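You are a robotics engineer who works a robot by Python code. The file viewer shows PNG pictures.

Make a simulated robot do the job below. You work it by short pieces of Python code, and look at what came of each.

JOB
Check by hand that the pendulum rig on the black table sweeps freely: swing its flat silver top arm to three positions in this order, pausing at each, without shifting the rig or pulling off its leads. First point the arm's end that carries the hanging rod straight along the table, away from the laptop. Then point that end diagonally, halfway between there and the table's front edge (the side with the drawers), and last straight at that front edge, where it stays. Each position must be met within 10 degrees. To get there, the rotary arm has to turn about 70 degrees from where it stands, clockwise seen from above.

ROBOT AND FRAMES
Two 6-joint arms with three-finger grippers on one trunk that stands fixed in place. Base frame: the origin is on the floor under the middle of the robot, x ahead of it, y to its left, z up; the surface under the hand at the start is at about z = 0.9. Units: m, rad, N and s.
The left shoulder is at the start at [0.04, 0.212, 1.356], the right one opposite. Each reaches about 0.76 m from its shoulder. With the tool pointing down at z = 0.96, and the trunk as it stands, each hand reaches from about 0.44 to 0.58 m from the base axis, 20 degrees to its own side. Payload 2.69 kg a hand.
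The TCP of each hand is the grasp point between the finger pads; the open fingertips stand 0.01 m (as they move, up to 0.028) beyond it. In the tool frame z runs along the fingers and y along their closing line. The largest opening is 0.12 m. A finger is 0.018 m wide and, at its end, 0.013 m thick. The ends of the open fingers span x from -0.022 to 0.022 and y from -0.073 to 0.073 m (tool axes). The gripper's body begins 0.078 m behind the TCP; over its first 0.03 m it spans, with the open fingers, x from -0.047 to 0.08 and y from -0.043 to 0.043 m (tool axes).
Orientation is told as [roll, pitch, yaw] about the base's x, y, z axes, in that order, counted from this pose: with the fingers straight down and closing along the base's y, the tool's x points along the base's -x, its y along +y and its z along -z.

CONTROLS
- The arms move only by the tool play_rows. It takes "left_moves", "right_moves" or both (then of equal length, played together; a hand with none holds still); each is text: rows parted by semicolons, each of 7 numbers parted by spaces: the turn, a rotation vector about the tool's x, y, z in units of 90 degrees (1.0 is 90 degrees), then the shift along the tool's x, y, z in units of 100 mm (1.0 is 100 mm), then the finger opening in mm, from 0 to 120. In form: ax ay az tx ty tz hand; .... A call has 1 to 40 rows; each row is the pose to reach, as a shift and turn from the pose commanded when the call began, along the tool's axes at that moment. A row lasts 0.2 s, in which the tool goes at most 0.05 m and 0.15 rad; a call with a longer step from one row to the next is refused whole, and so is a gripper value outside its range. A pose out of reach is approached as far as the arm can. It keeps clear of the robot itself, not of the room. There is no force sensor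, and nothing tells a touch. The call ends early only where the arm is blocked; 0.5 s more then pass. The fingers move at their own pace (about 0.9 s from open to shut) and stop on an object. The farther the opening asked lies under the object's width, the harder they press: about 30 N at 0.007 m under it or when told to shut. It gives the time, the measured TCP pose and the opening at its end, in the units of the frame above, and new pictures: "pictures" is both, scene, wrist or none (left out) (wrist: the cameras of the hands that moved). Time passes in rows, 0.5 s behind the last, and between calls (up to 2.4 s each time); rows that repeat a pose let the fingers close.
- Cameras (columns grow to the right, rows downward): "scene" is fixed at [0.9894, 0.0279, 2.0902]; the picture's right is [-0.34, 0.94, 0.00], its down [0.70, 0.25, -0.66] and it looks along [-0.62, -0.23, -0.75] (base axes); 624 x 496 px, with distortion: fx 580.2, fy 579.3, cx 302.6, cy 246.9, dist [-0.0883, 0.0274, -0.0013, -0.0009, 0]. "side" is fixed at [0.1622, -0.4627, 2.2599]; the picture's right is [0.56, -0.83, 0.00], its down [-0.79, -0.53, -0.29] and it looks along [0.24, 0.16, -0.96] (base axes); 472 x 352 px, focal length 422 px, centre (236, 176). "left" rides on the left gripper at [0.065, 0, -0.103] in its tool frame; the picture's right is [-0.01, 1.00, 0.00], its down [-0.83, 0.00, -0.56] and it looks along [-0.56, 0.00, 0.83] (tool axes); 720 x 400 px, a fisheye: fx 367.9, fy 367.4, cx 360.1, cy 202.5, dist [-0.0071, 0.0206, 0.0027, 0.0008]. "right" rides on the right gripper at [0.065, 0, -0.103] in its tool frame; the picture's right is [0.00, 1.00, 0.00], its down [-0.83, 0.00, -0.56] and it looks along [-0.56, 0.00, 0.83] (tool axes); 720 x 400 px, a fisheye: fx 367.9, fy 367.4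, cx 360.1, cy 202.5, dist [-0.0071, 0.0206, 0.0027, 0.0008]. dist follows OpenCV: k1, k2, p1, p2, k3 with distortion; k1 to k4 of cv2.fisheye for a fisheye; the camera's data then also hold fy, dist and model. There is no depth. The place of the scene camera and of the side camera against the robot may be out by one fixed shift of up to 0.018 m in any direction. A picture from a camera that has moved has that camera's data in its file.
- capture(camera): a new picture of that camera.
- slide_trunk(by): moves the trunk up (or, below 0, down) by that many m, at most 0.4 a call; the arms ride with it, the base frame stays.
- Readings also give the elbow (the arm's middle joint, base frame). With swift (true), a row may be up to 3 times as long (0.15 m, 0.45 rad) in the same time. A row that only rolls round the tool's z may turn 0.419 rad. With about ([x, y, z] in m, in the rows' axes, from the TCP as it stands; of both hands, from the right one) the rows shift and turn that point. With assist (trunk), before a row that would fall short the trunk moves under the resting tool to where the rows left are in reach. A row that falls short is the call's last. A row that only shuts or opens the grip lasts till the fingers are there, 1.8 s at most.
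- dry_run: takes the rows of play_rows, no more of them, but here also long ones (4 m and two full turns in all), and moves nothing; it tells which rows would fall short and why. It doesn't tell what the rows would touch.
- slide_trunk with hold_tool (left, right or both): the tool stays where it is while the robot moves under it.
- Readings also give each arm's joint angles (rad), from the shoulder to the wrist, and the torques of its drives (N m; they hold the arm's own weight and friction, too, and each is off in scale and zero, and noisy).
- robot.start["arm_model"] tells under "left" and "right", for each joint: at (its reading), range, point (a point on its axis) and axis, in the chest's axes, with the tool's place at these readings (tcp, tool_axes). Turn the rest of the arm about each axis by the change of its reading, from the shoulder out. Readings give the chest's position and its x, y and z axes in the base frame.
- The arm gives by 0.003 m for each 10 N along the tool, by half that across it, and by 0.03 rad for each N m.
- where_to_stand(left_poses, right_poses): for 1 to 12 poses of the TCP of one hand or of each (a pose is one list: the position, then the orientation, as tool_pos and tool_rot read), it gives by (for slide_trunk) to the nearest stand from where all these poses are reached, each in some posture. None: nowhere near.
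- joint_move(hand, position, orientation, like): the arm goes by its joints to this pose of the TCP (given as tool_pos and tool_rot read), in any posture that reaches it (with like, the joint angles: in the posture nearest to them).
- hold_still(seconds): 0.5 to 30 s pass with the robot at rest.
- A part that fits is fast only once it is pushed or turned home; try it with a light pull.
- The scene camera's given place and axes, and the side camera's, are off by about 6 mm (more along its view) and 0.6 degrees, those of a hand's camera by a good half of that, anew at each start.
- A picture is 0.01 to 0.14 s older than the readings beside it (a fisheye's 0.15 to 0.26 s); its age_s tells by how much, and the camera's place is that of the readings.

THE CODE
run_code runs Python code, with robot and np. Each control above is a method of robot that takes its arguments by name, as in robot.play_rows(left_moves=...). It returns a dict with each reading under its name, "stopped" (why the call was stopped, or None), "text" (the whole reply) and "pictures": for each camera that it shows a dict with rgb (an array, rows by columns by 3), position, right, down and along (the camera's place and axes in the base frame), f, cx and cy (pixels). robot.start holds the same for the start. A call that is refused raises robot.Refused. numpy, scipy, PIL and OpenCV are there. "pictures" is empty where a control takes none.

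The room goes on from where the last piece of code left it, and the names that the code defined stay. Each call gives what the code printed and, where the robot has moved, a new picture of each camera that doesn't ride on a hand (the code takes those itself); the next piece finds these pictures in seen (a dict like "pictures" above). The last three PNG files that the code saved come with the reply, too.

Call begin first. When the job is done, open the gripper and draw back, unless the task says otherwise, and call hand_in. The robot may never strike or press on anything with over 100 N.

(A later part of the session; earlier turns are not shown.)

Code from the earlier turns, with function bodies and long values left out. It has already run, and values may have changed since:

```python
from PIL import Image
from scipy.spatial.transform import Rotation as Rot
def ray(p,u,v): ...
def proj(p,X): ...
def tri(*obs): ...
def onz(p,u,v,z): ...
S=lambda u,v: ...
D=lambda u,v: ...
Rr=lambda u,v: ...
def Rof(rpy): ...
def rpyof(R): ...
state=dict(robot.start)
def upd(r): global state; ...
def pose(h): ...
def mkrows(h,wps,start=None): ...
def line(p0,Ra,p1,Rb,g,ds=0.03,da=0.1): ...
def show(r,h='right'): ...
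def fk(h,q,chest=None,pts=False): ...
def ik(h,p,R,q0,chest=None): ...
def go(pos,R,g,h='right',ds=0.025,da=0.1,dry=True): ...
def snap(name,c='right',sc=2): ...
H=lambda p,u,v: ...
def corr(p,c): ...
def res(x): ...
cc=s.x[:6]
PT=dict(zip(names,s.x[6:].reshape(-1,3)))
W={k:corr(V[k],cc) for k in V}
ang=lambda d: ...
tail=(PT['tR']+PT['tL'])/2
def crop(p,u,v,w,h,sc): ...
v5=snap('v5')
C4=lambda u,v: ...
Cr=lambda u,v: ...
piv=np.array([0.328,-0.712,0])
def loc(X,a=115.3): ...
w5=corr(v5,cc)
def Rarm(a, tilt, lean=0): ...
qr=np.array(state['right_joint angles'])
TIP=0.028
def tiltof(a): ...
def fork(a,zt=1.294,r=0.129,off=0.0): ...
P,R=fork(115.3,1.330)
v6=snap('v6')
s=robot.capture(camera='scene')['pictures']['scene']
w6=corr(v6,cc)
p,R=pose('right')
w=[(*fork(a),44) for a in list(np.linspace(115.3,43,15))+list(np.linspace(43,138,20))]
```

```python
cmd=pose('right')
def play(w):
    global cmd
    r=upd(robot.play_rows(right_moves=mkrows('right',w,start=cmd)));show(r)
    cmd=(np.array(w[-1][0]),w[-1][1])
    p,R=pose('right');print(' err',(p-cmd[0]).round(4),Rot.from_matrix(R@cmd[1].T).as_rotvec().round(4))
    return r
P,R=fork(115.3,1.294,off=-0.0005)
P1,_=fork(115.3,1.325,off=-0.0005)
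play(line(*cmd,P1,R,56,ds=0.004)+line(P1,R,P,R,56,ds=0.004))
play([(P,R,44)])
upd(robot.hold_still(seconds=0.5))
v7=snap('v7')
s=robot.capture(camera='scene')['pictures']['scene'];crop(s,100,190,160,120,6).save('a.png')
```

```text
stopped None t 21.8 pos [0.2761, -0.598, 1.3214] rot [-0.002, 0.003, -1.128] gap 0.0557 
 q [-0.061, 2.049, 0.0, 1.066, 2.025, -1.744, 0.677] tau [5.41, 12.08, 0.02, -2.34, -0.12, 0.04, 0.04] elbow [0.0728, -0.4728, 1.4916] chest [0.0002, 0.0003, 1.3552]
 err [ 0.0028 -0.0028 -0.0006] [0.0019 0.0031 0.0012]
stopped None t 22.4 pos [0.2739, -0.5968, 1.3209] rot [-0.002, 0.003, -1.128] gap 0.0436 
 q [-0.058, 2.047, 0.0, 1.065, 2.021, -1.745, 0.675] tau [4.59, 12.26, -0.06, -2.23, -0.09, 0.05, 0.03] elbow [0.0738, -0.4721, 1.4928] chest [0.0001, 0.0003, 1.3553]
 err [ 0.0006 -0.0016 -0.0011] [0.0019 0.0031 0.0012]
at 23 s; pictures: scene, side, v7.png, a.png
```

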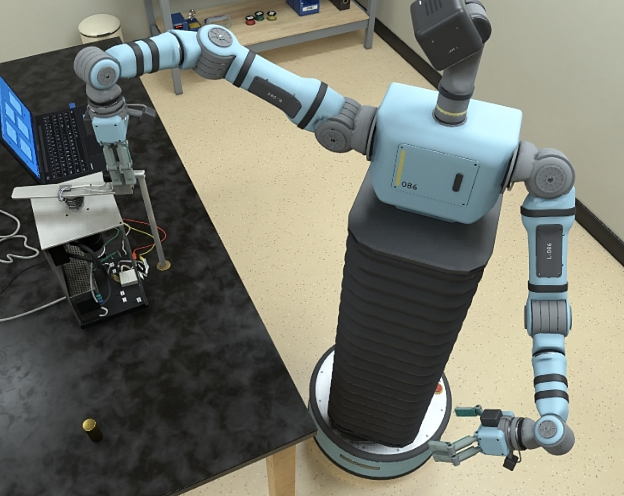

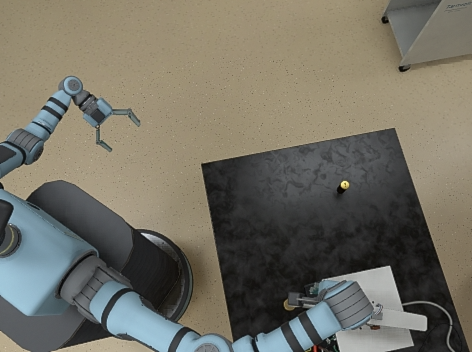

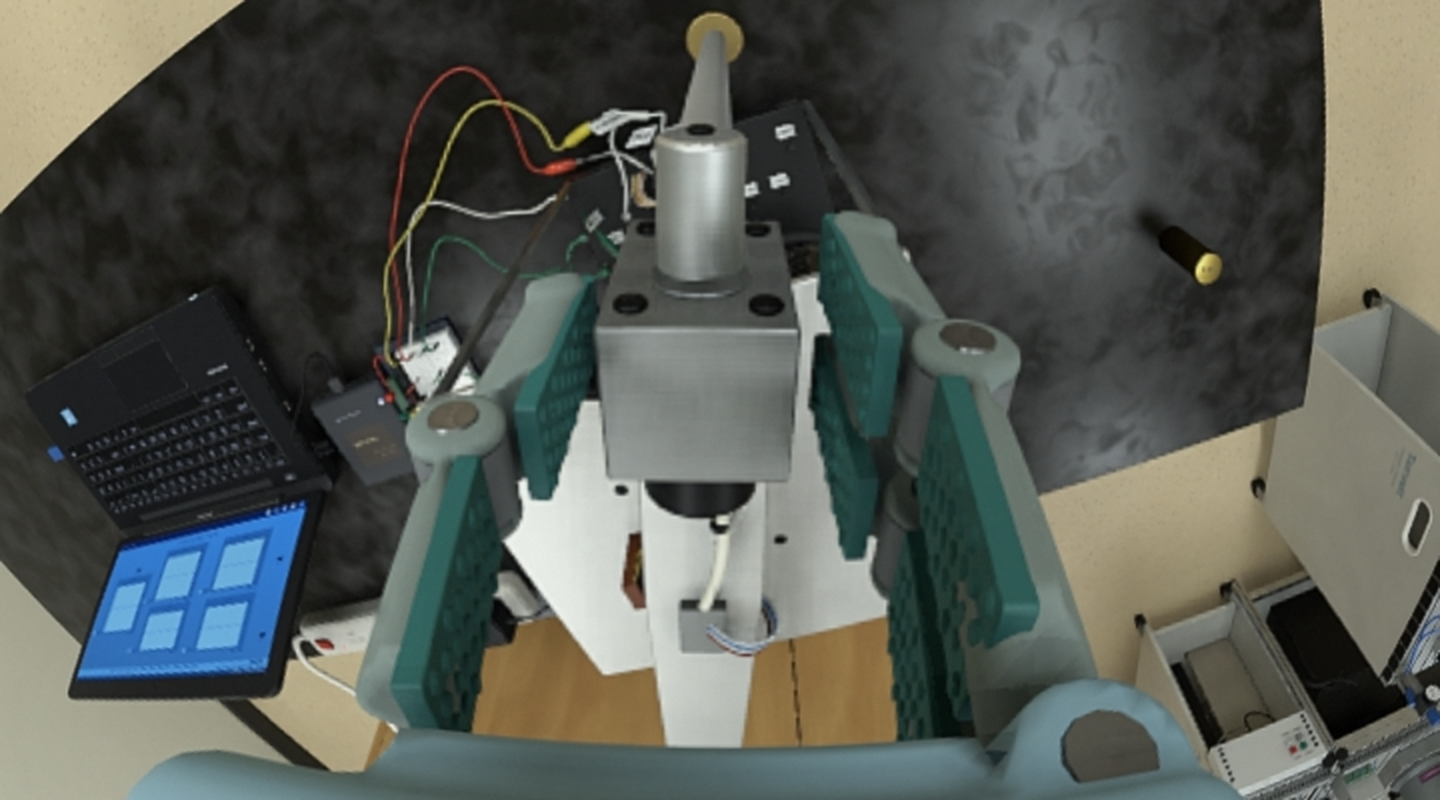

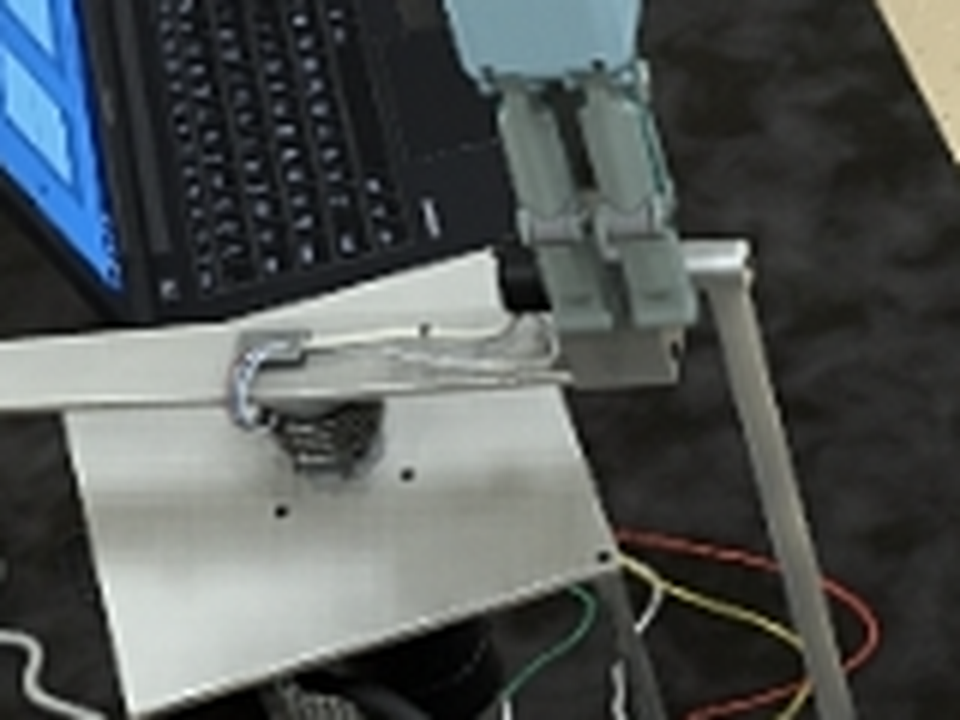

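```python
def arc(a0,a1,n,g=44,**k):
    return [(*fork(a0+(a1-a0)*(1-np.cos(np.pi*i/n))/2,r=0.1305,**k),g) for i in range(1,n+1)]
play(arc(115.3,95,16))
upd(robot.hold_still(seconds=0.5))
v8=snap('v8')
s=robot.capture(camera='scene')['pictures']['scene']
M=Image.new('RGB',(1440,800));M.paste(crop(p_scene,100,235,180,200,4),(0,0));M.paste(crop(s,100,235,180,200,4),(720,0));M.save('a.png')
```

```text
stopped None t 26.3 pos [0.3158, -0.5822, 1.3222] rot [0.077, 0.0, -1.479] gap 0.0436 
 q [-0.18, 2.122, 0.0, 1.049, 2.178, -1.607, 1.044] tau [5.92, 11.59, -0.09, -2.58, -0.1, 0.25, 0.06] elbow [0.0941, -0.4612, 1.502] chest [0.0004, 0.0006, 1.3553]
 err [ 0.0009 -0.0001  0.0003] [ 0.0001 -0.0011  0.0045]
at 27 s; pictures: scene, side, v8.png, a.png
```

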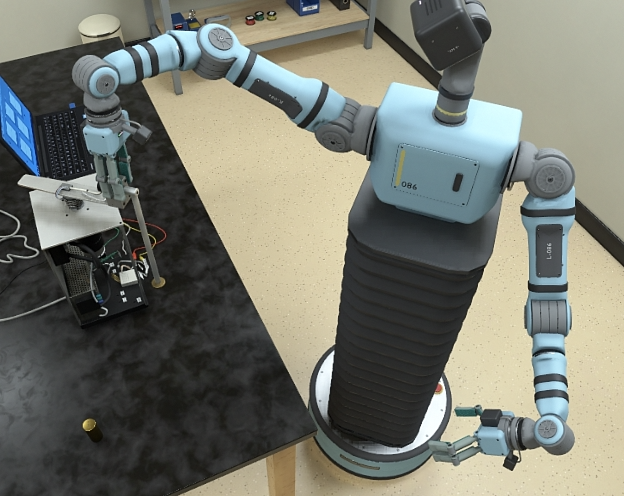

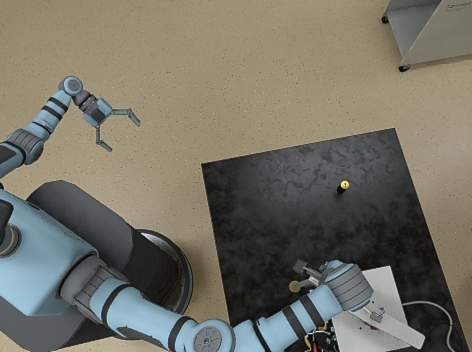

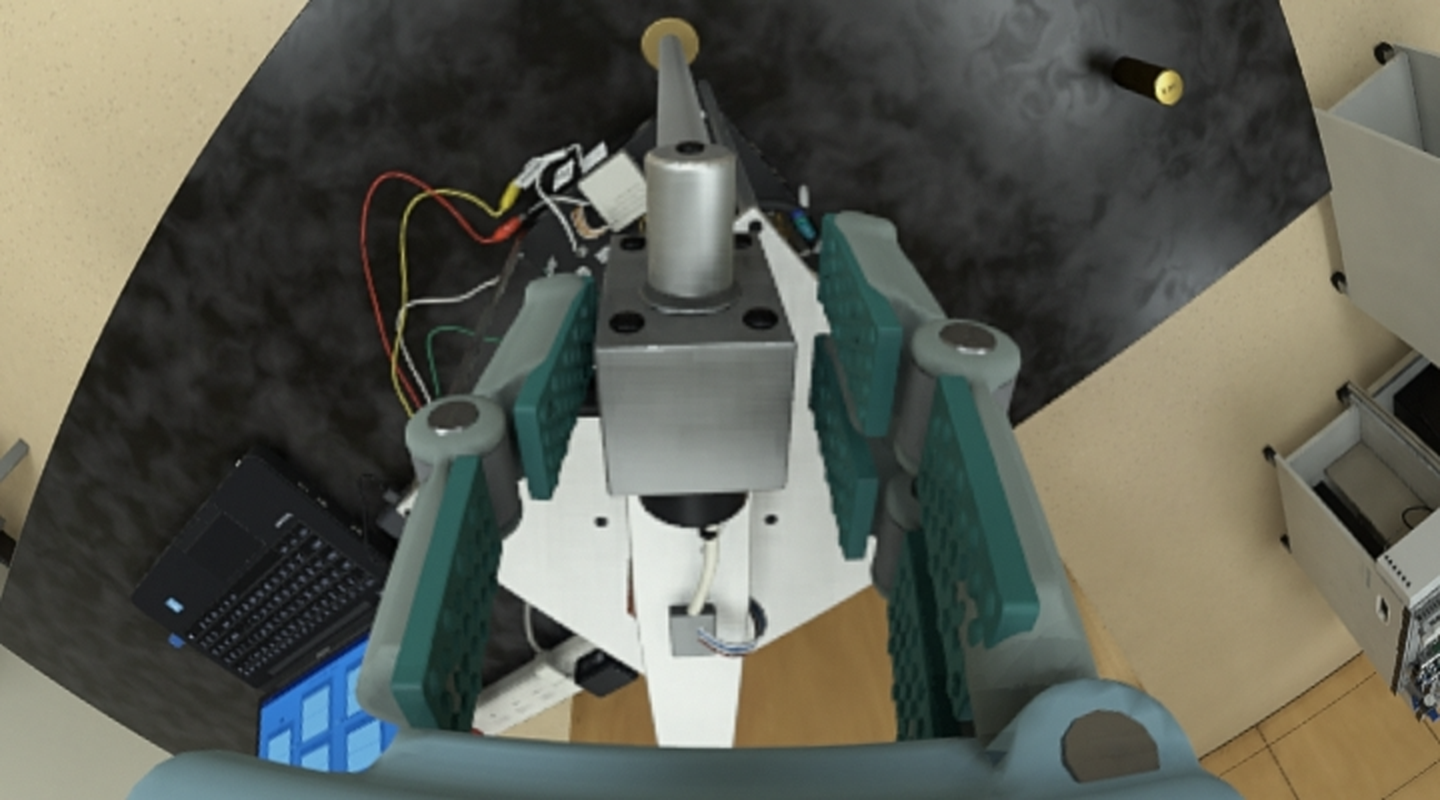

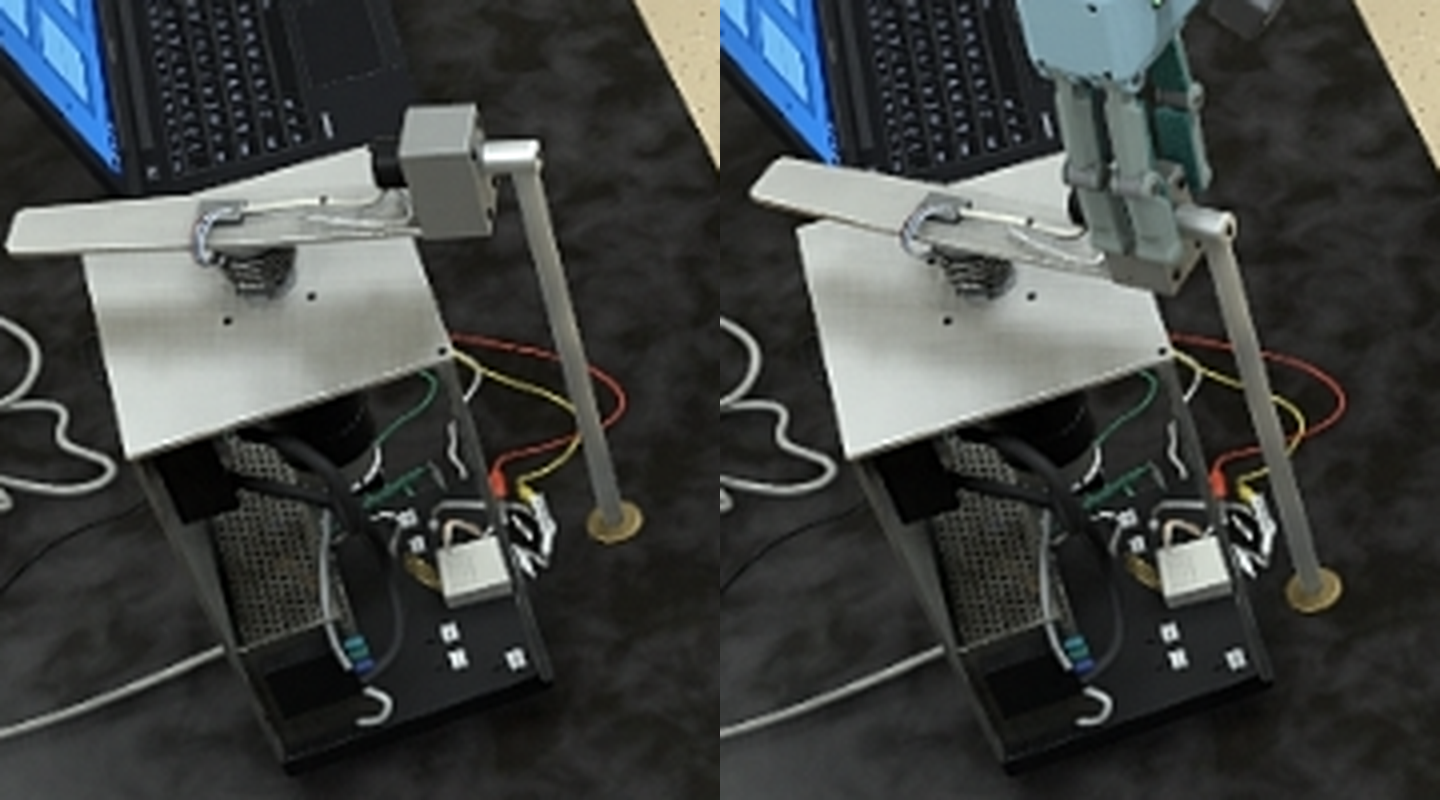

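```python
play(arc(95,44.3,36))
upd(robot.hold_still(seconds=3))
v9=snap('v9')
s=robot.capture(camera='scene')['pictures']['scene']
M=Image.new('RGB',(1440,800));M.paste(crop(p_scene,100,235,180,200,4),(0,0));M.paste(crop(s,100,235,180,200,4),(720,0));M.save('a.png')
d=robot.capture(camera='side')['pictures']['side'];crop(d,366,272,212,160,5).save('b.png')
```

```text
stopped None t 34.4 pos [0.4185, -0.6153, 1.3197] rot [0.266, -0.007, -2.365] gap 0.0436 
 q [-0.728, 2.349, 0.0, 0.581, 2.531, -1.382, 1.726] tau [9.73, 7.86, -0.07, -4.8, -0.17, 0.55, -0.01] elbow [0.1985, -0.4212, 1.4913] chest [0.0, 0.0004, 1.3553]
 err [ 0.0013  0.0013 -0.0013] [-0.0052  0.0047  0.0034]
at 37 s; pictures: scene, side, v9.png, a.png, b.png
```

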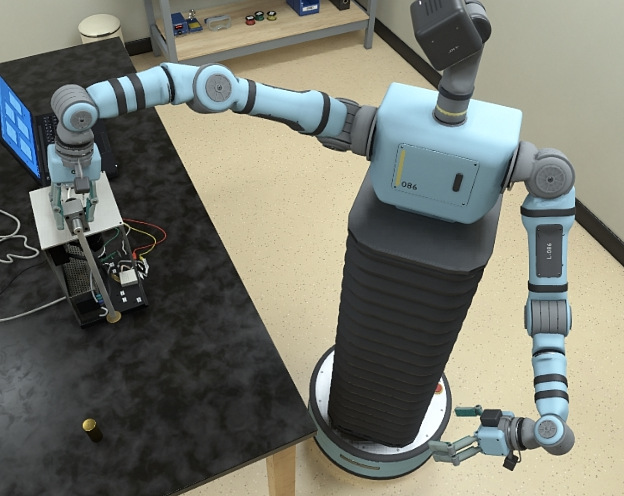

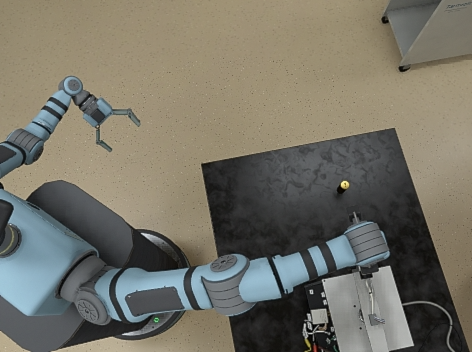

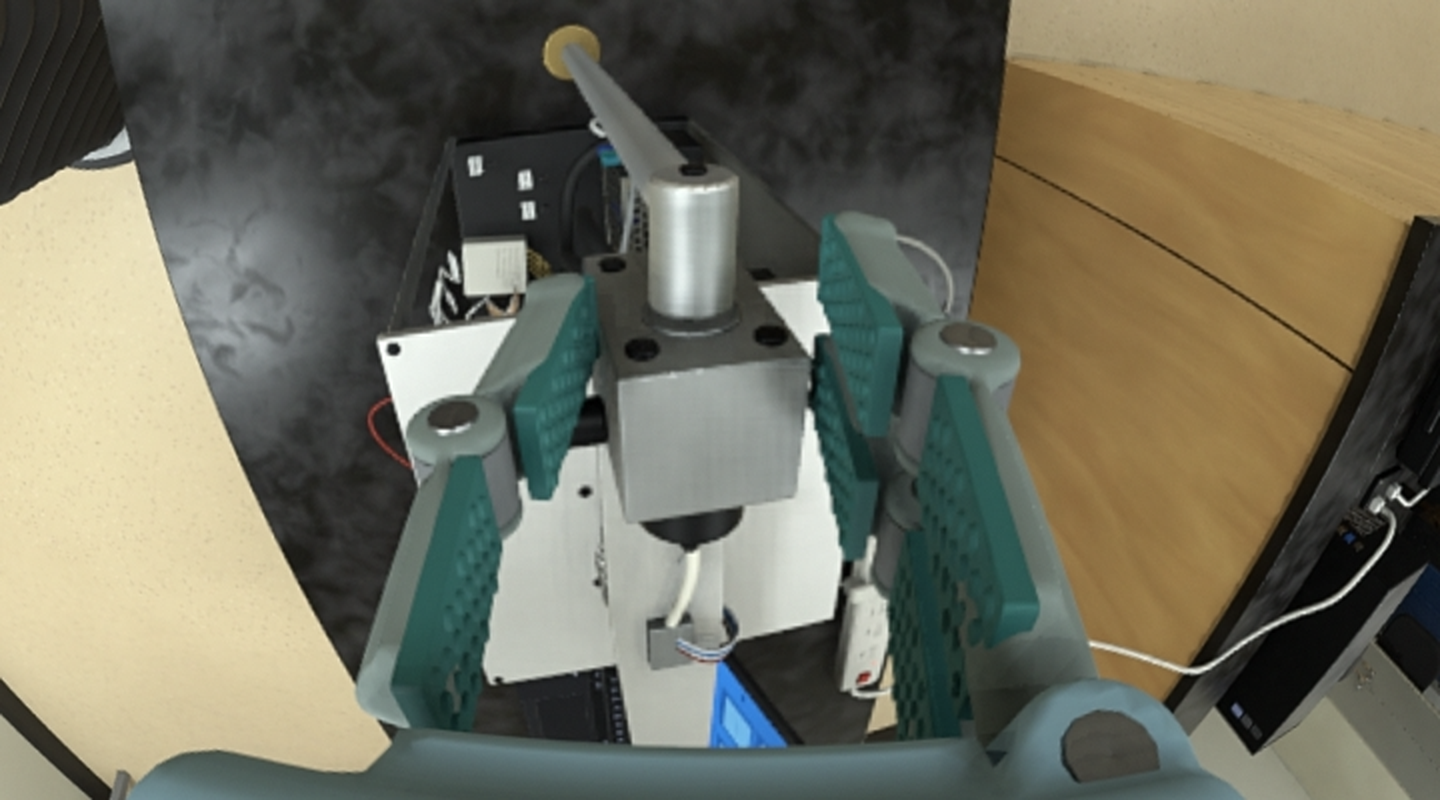

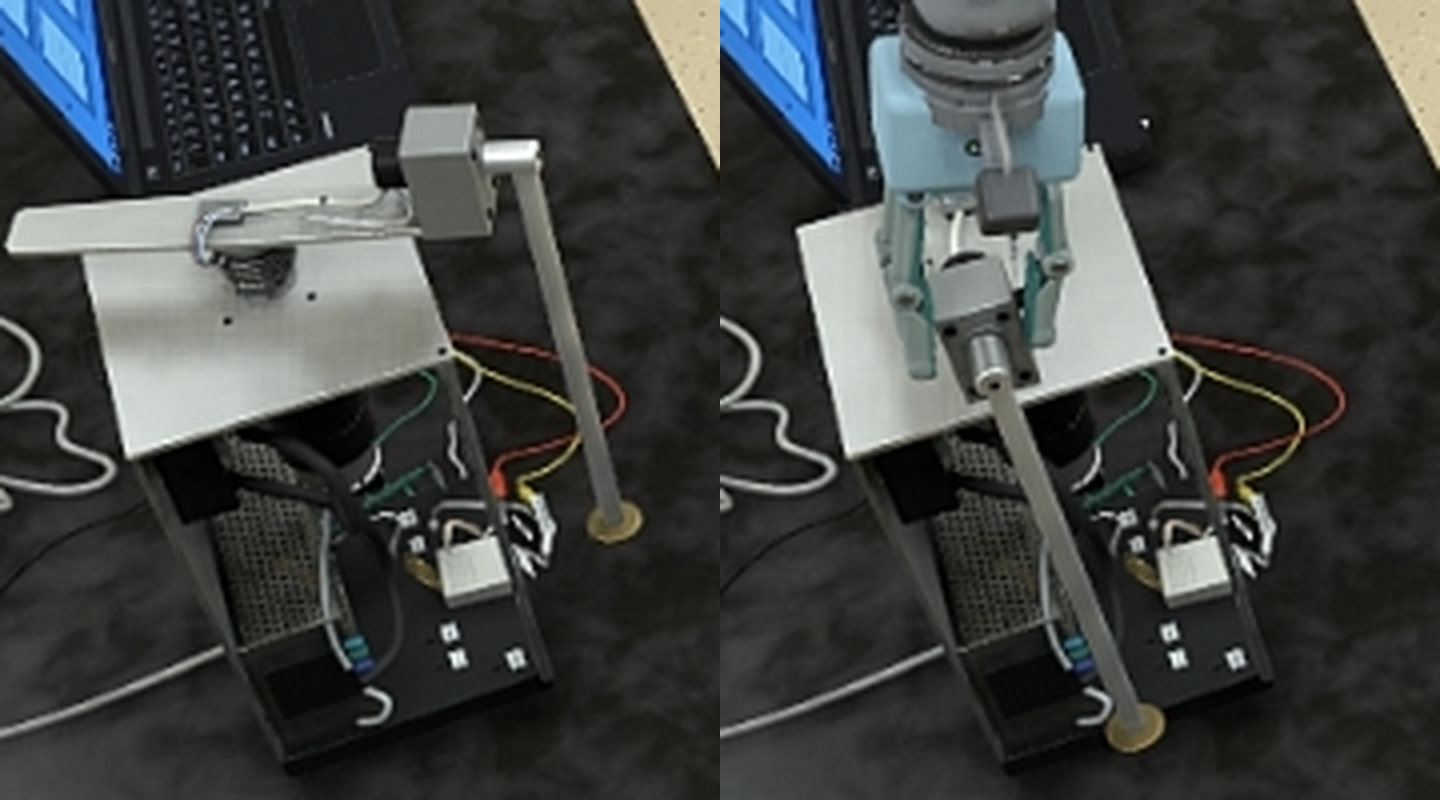

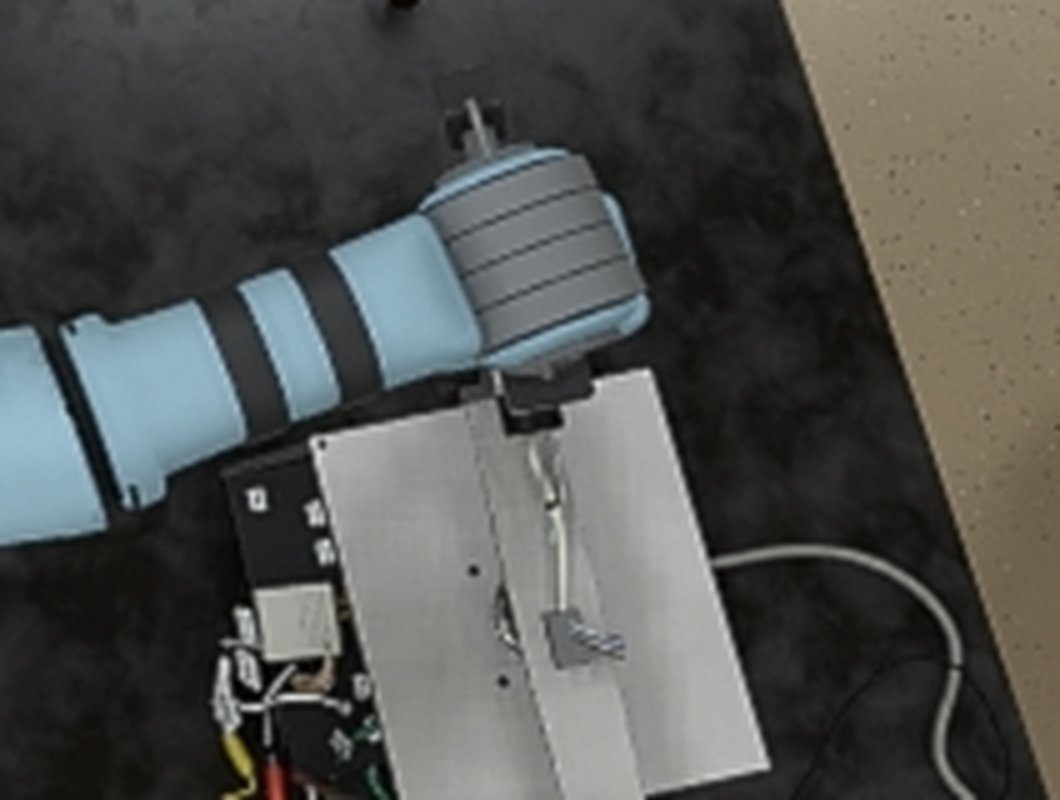

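```python
def armang(v,pts):
    w=corr(v,cc);X=np.array([onz(*H(w,*uv),1.3095) for uv in pts]);c=X.mean(0)
    print('centre',c,'angle by pivot',ang(c-piv),'r',np.hypot(*(c-piv)[:2]),'by edge',ang(X[0]-X[1])-90)
armang(v9,[(617,377),(809,357),(626,521),(795,496)])
print('bob',ang(onz(*H(corr(v9,cc),572,52),0.989)-piv))
upd(robot.hold_still(seconds=1));
```

```text
centre [ 0.4094 -0.6321  1.3095] angle by pivot 44.475014367747406 r 0.11411239178275284 by edge 43.05624010409525
bob 44.741793646077525
at 38 s; pictures: scene, side
```

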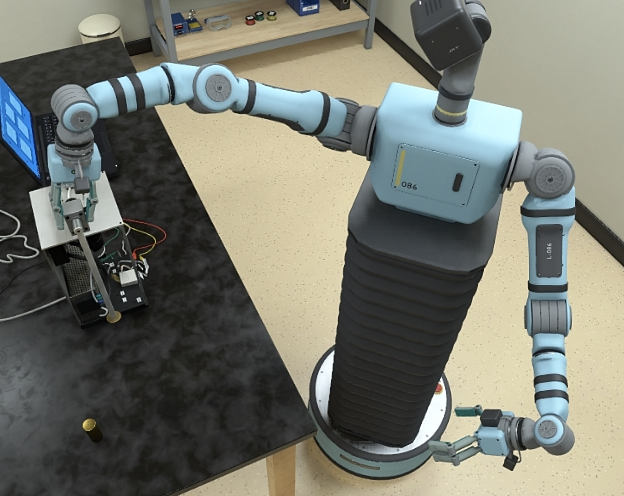

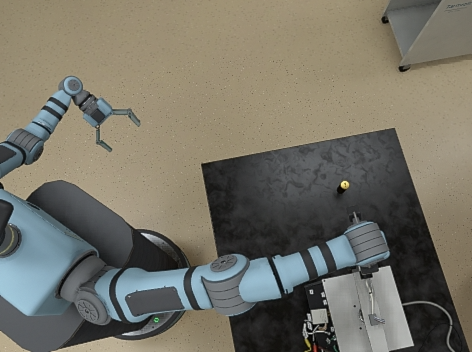

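```python
play(arc(44.3,91.8,34))
upd(robot.hold_still(seconds=4))
v10=snap('v10')
s=robot.capture(camera='scene')['pictures']['scene']
M=Image.new('RGB',(1440,800));M.paste(crop(p_scene,100,235,180,200,4),(0,0));M.paste(crop(s,100,235,180,200,4),(720,0));M.save('a.png')
```

```text
stopped None t 45.2 pos [0.3229, -0.5811, 1.3211] rot [0.091, -0.002, -1.543] gap 0.0436 
 q [-0.201, 2.135, 0.0, 1.045, 2.197, -1.58, 1.105] tau [5.81, 11.53, -0.03, -3.22, -0.02, 0.17, 0.0] elbow [0.0992, -0.4606, 1.5029] chest [0.0, 0.0003, 1.3553]
 err [ 0.001   0.0005 -0.0008] [-0.0019 -0.0032 -0.0036]
at 49 s; pictures: scene, side, v10.png, a.png
```

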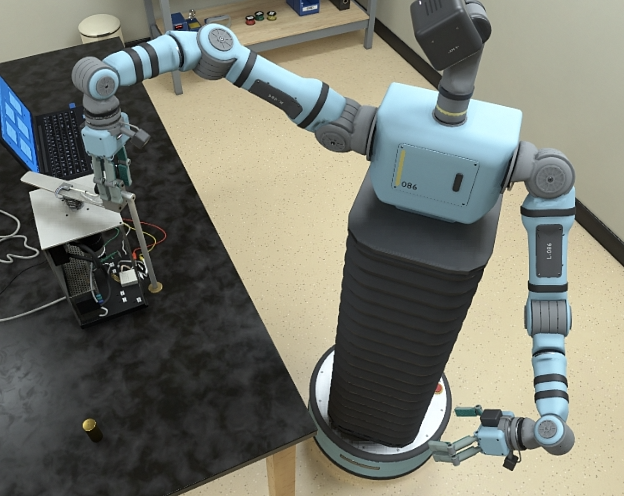

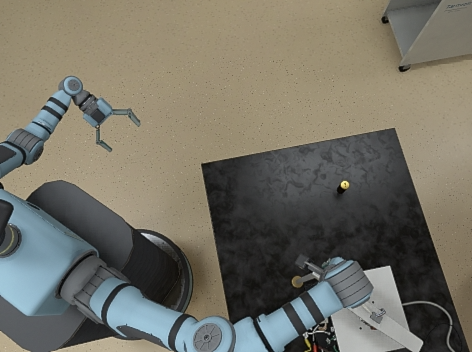

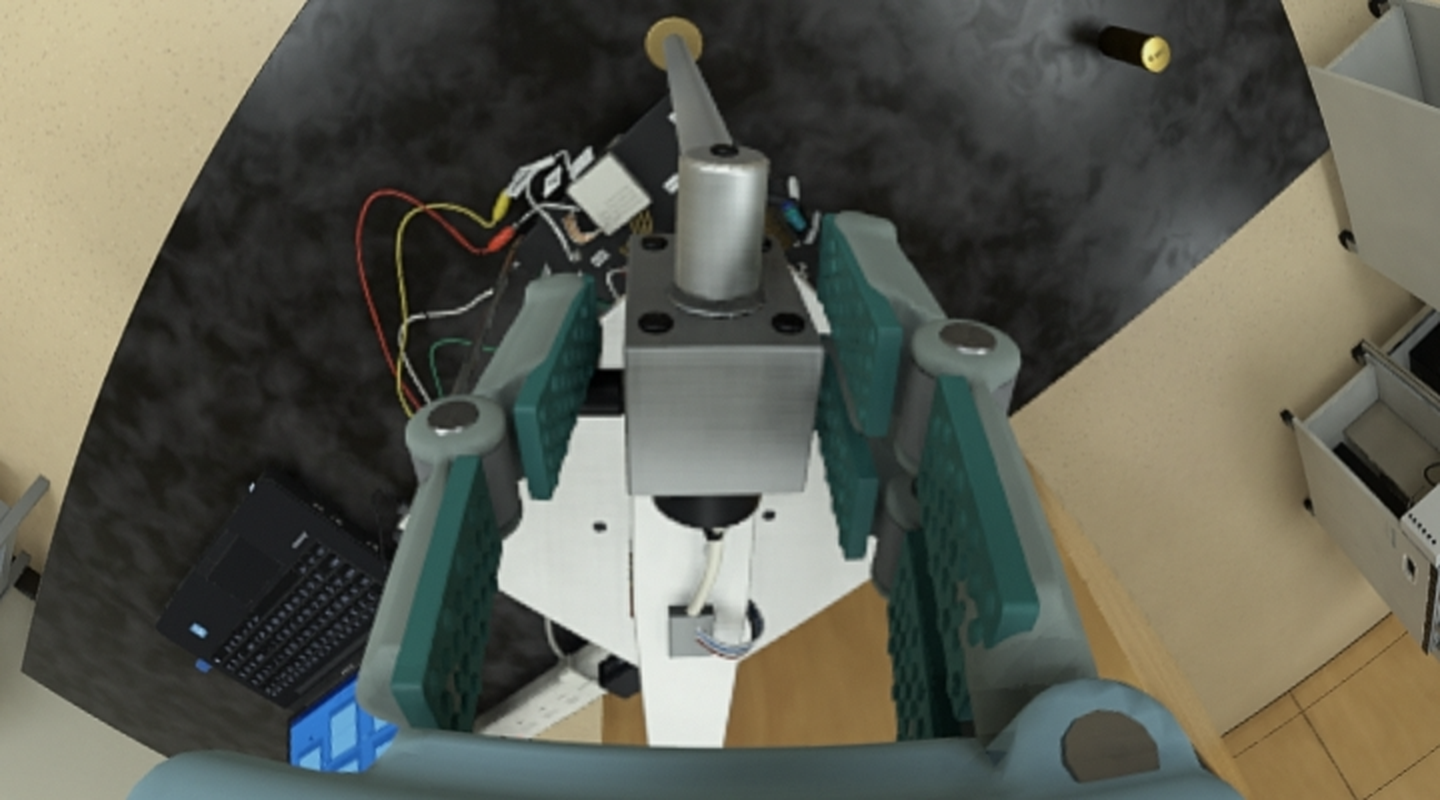

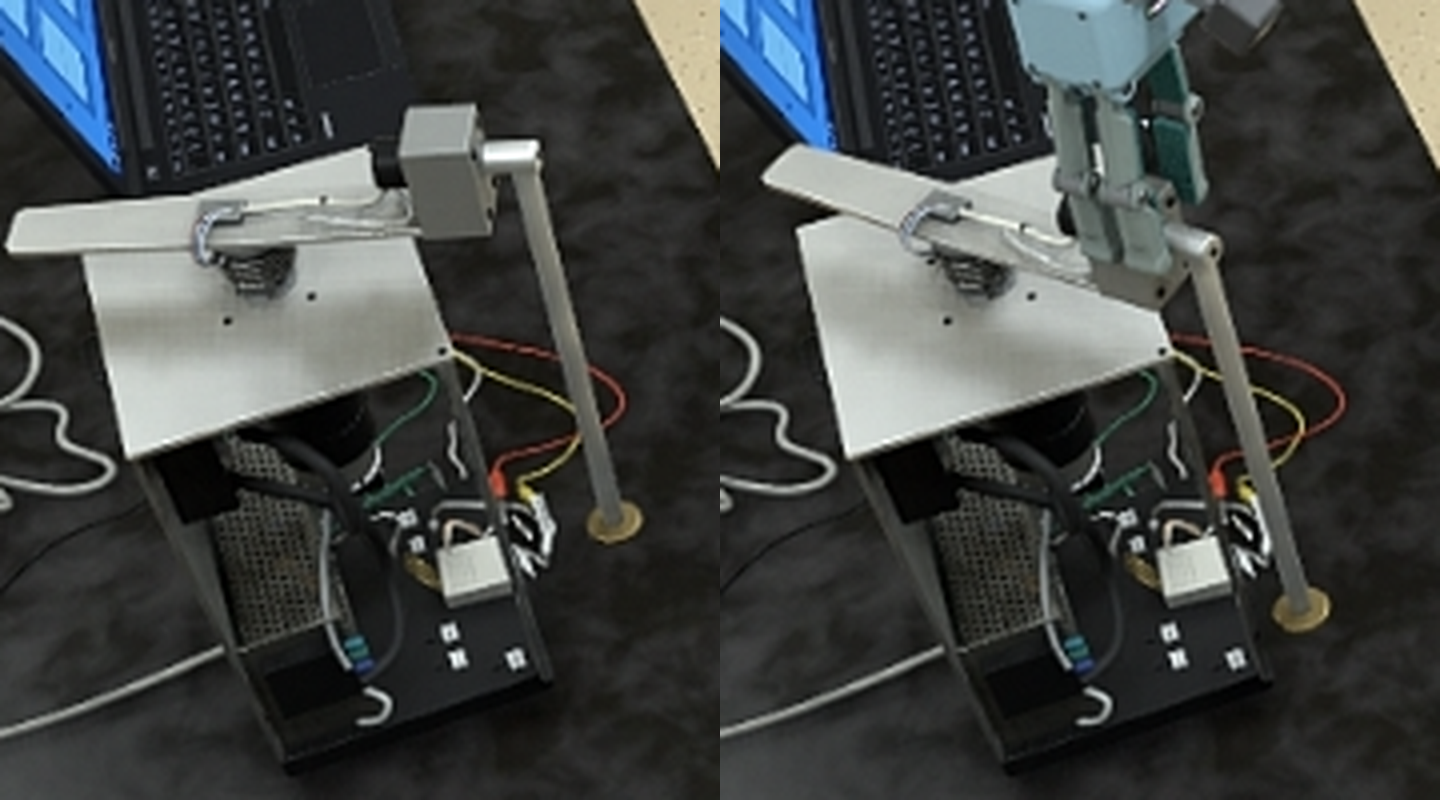

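```python
armang(v10,[(625,347),(822,348),(630,494),(806,491)])
print('bob',ang(onz(*H(corr(v10,cc),673,43),0.989)-piv))
w7=corr(v7,cc)
for nm,o in [('yellow',[(W['1'],601,237),(W['2'],606,300),(W['4'],602,141),(w7,578,135)]),('red',[(W['1'],597,262),(W['2'],617,323),(W['4'],578,161),(w7,560,167)]),('tag',[(W['1'],622,216),(W['2'],618,265),(W['4'],634,138),(w7,607,122)]),('red loop',[(W['1'],500,211),(W['4'],515,47),(w7,463,68),(W['3'],468,194)]),('yellow loop',[(W['1'],535,229),(W['4'],528,86),(w7,493,101),(W['3'],505,213)])]:
    X,e=tri(*[H(*k) for k in o]);print(nm,X,'r',np.hypot(*(X-piv)[:2]).round(3),'ang',ang(X-piv).round(),e)
```

```text
centre [ 0.3292 -0.5948  1.3095] angle by pivot 89.42058457612961 r 0.11722254671118579 by edge 89.21649115259669
bob 90.27205366919281
yellow [ 0.2046 -0.6811  0.9106] r 0.127 ang 166.0 [0.0008, 0.0004, 0.0013, 0.0012]
red [ 0.2012 -0.7104  0.9016] r 0.127 ang 179.0 [0.001, 0.0013, 0.0009, 0.0004]
tag [ 0.2208 -0.667   0.8864] r 0.116 ang 157.0 [0.0002, 0.0041, 0.0031, 0.0027]
red loop [ 0.095  -0.6806  0.8644] r 0.235 ang 172.0 [0.0014, 0.0021, 0.0032, 0.0005]
yellow loop [ 0.1237 -0.7067  0.8357] r 0.204 ang 179.0 [0.0032, 0.0033, 0.0056, 0.0019]
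at 49 s; pictures: none, as the robot has not moved
```

```python
play(arc(91.8,137.3,36))
upd(robot.hold_still(seconds=4))
v11=snap('v11')
s=robot.capture(camera='scene')['pictures']['scene']
M=Image.new('RGB',(1440,800));M.paste(crop(p_scene,100,235,180,200,4),(0,0));M.paste(crop(s,100,235,180,200,4),(720,0));M.save('a.png')
```

```text
stopped None t 56.6 pos [0.2325, -0.6236, 1.3217] rot [-0.002, 0.0, -0.745] gap 0.0436 
 q [0.148, 1.932, 0.0, 1.031, 1.806, -1.883, 0.216] tau [3.34, 12.94, 0.0, -1.3, -0.23, 0.3, 0.04] elbow [0.0518, -0.4866, 1.4597] chest [0.0001, 0.0002, 1.3553]
 err [ 0.0004 -0.0001 -0.0003] [-0.0015  0.0014  0.0003]
at 61 s; pictures: scene, side, v11.png, a.png
```

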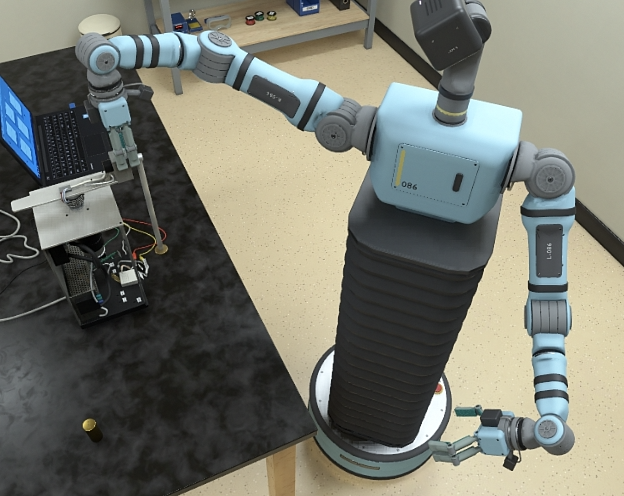

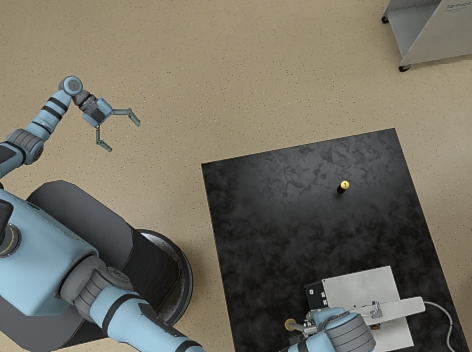

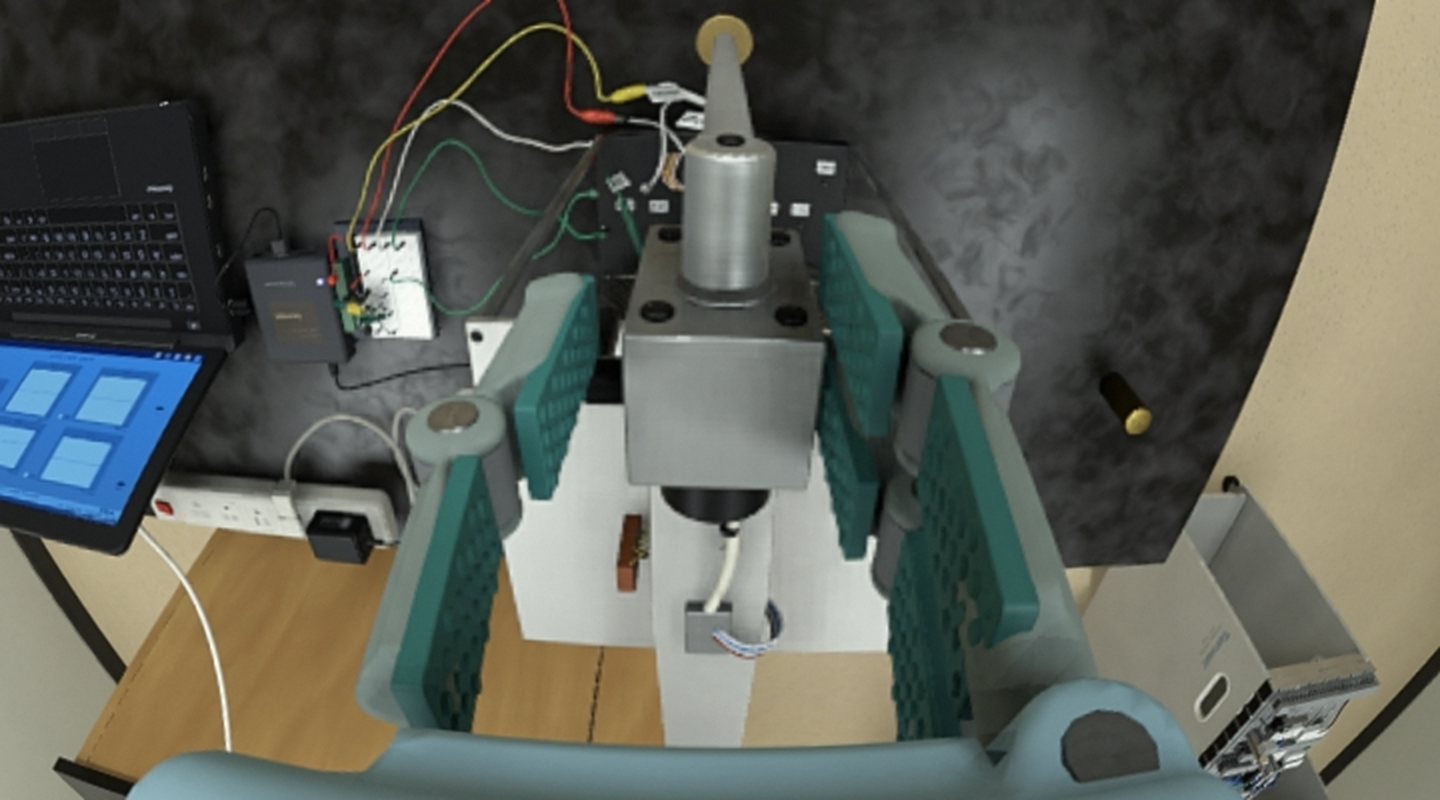

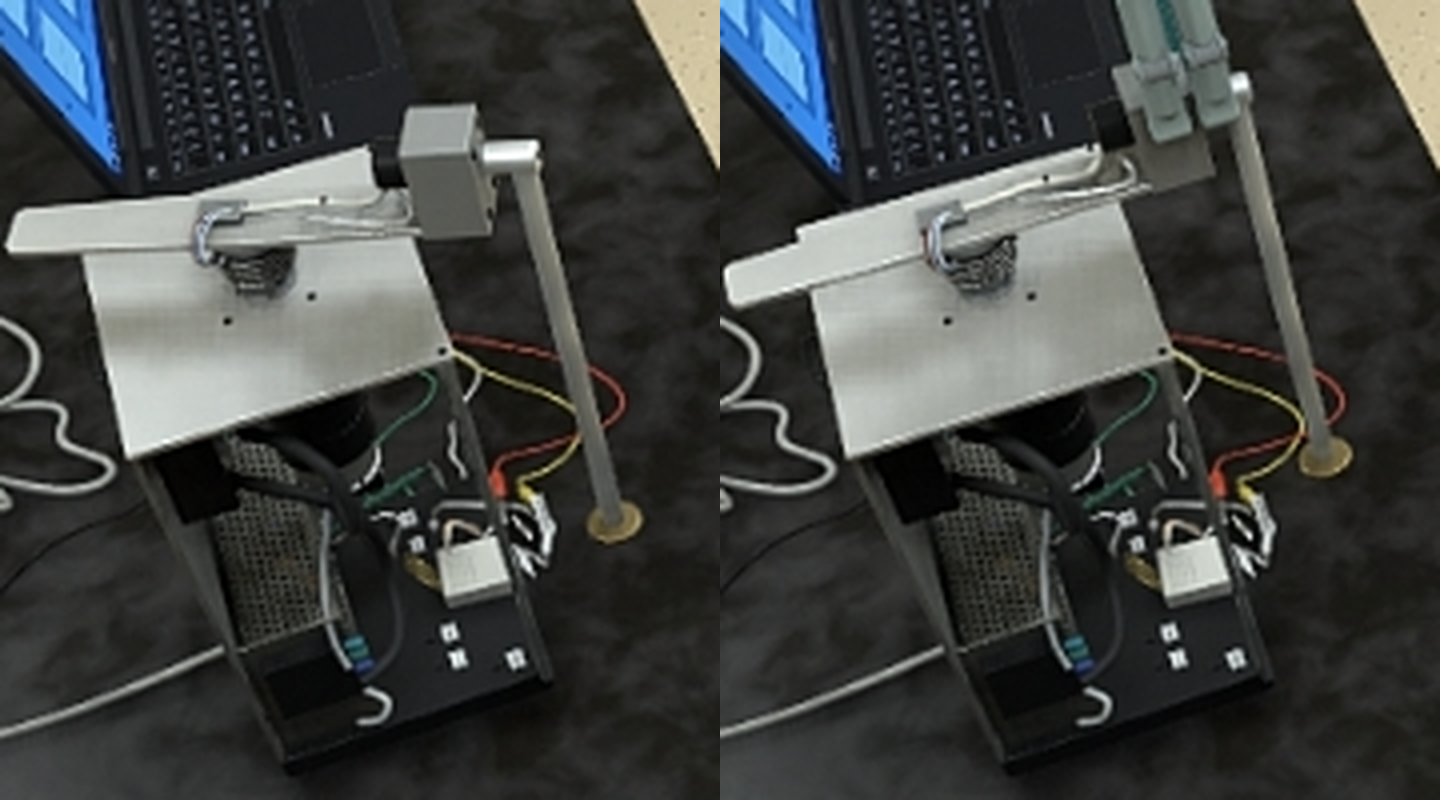

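```python
armang(v11,[(623,335),(824,341),(630,484),(807,488)])
P,R=cmd
play([(P,R,60)])
play(line(P,R,P+[0,0,0.05],R,60,ds=0.006))
P2=np.array([0.26,-0.53,1.42]);R2=Rof([0,0,-1.0])
w=line(*cmd,P2,R2,60,ds=0.015)
print(robot.dry_run(right_moves=mkrows('right',w,start=cmd))['text'])
upd(robot.hold_still(seconds=0.5))
v12=snap('v12')
```

```text
centre [ 0.2458 -0.6294  1.3095] angle by pivot 134.84684728360534 r 0.11651815632716597 by edge -223.81774559268237
stopped None t 61.2 pos [0.2328, -0.6239, 1.3214] rot [-0.002, 0.0, -0.747] gap 0.0597 
 q [0.143, 1.932, 0.0, 1.028, 1.808, -1.881, 0.215] tau [3.86, 12.98, 0.02, -1.07, -0.18, 0.03, 0.05] elbow [0.0539, -0.4884, 1.465] chest [0.0002, 0.0003, 1.3553]
 err [ 0.0007 -0.0004 -0.0006] [-0.0015  0.0014 -0.0017]
stopped None t 63.5 pos [0.2323, -0.6245, 1.3724] rot [-0.002, 0.0, -0.747] gap 0.0597 
 q [-0.061, 2.112, 0.0, 0.794, 2.014, -1.895, 0.059] tau [3.69, 12.51, -0.12, -2.3, -0.07, 0.13, -0.01] elbow [0.077, -0.4644, 1.5046] chest [0.0002, 0.0006, 1.3553]
 err [ 0.0002 -0.001   0.0004] [-0.0015  0.0014 -0.0017]
every row is in reach
at 64 s; pictures: scene, side, v12.png
```

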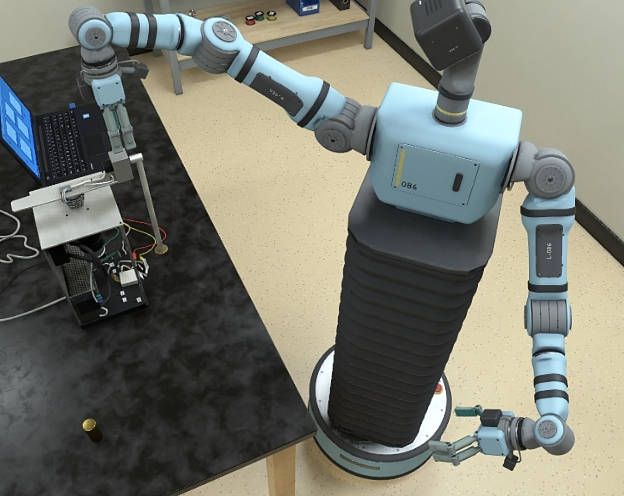

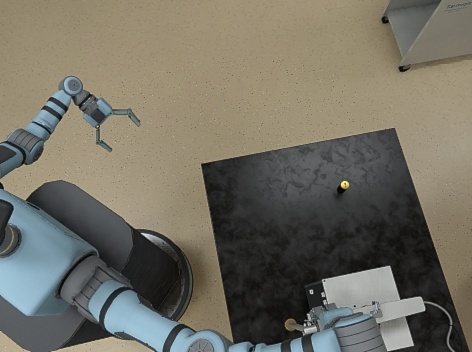

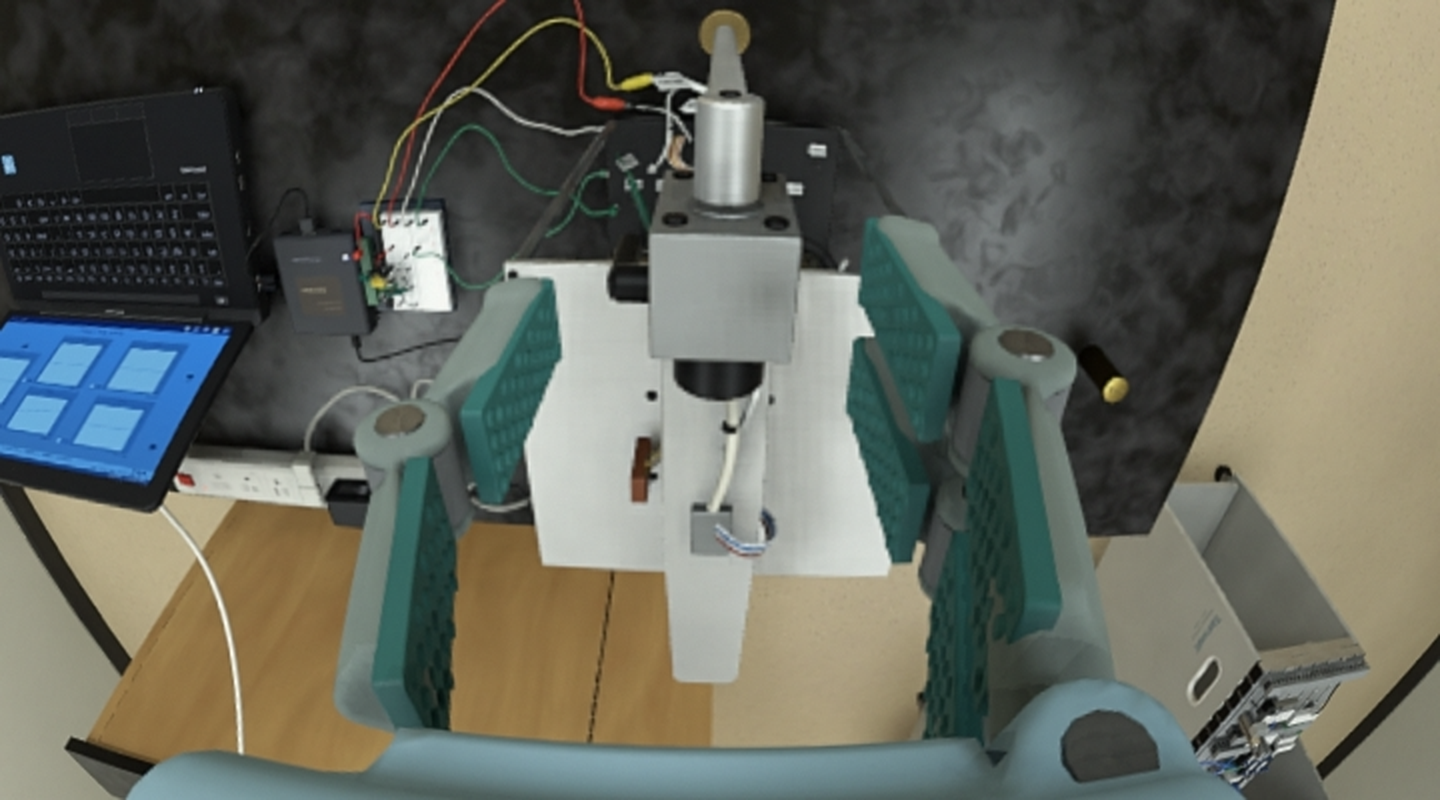

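```python
armang(v12,[(650,233),(801,237),(650,358),(792,362)])
P3=np.array([0.29,-0.44,1.45]);R3=Rof([0,0,-1.2])
w=line(*cmd,P2,R2,60,ds=0.015)+line(P2,R2,P3,R3,120,ds=0.02)
t=robot.dry_run(right_moves=mkrows('right',w,start=cmd))['text'];print(t)
if 'every row' in t: play(w)
upd(robot.hold_still(seconds=5))
v13=snap('v13')
s=robot.capture(camera='scene')['pictures']['scene']
M=Image.new('RGB',(1320,1110));M.paste(crop(p_scene,110,265,220,370,3),(0,0));M.paste(crop(s,110,265,220,370,3),(660,0));M.save('a.png')
d=robot.capture(camera='side')['pictures']['side'];crop(d,336,236,272,232,4).save('b.png')
```

```text
centre [ 0.2469 -0.6285  1.3095] angle by pivot 134.18036427111784 r 0.11637372747937158 by edge -223.50842192546355
every row is in reach
stopped None t 67.4 pos [0.2901, -0.4392, 1.4483] rot [-0.001, -0.003, -1.196] gap 0.1195 
 q [-0.003, 2.517, 0.0, 1.286, 2.494, -1.799, 1.028] tau [4.94, 7.09, 0.0, -3.88, -0.11, 0.11, 0.02] elbow [0.0687, -0.3829, 1.5932] chest [0.0001, 0.0003, 1.3553]
 err [ 0.0001  0.0008 -0.0017] [-0.0032 -0.0002  0.004 ]
at 72 s; pictures: scene, side, v13.png, a.png, b.png
```

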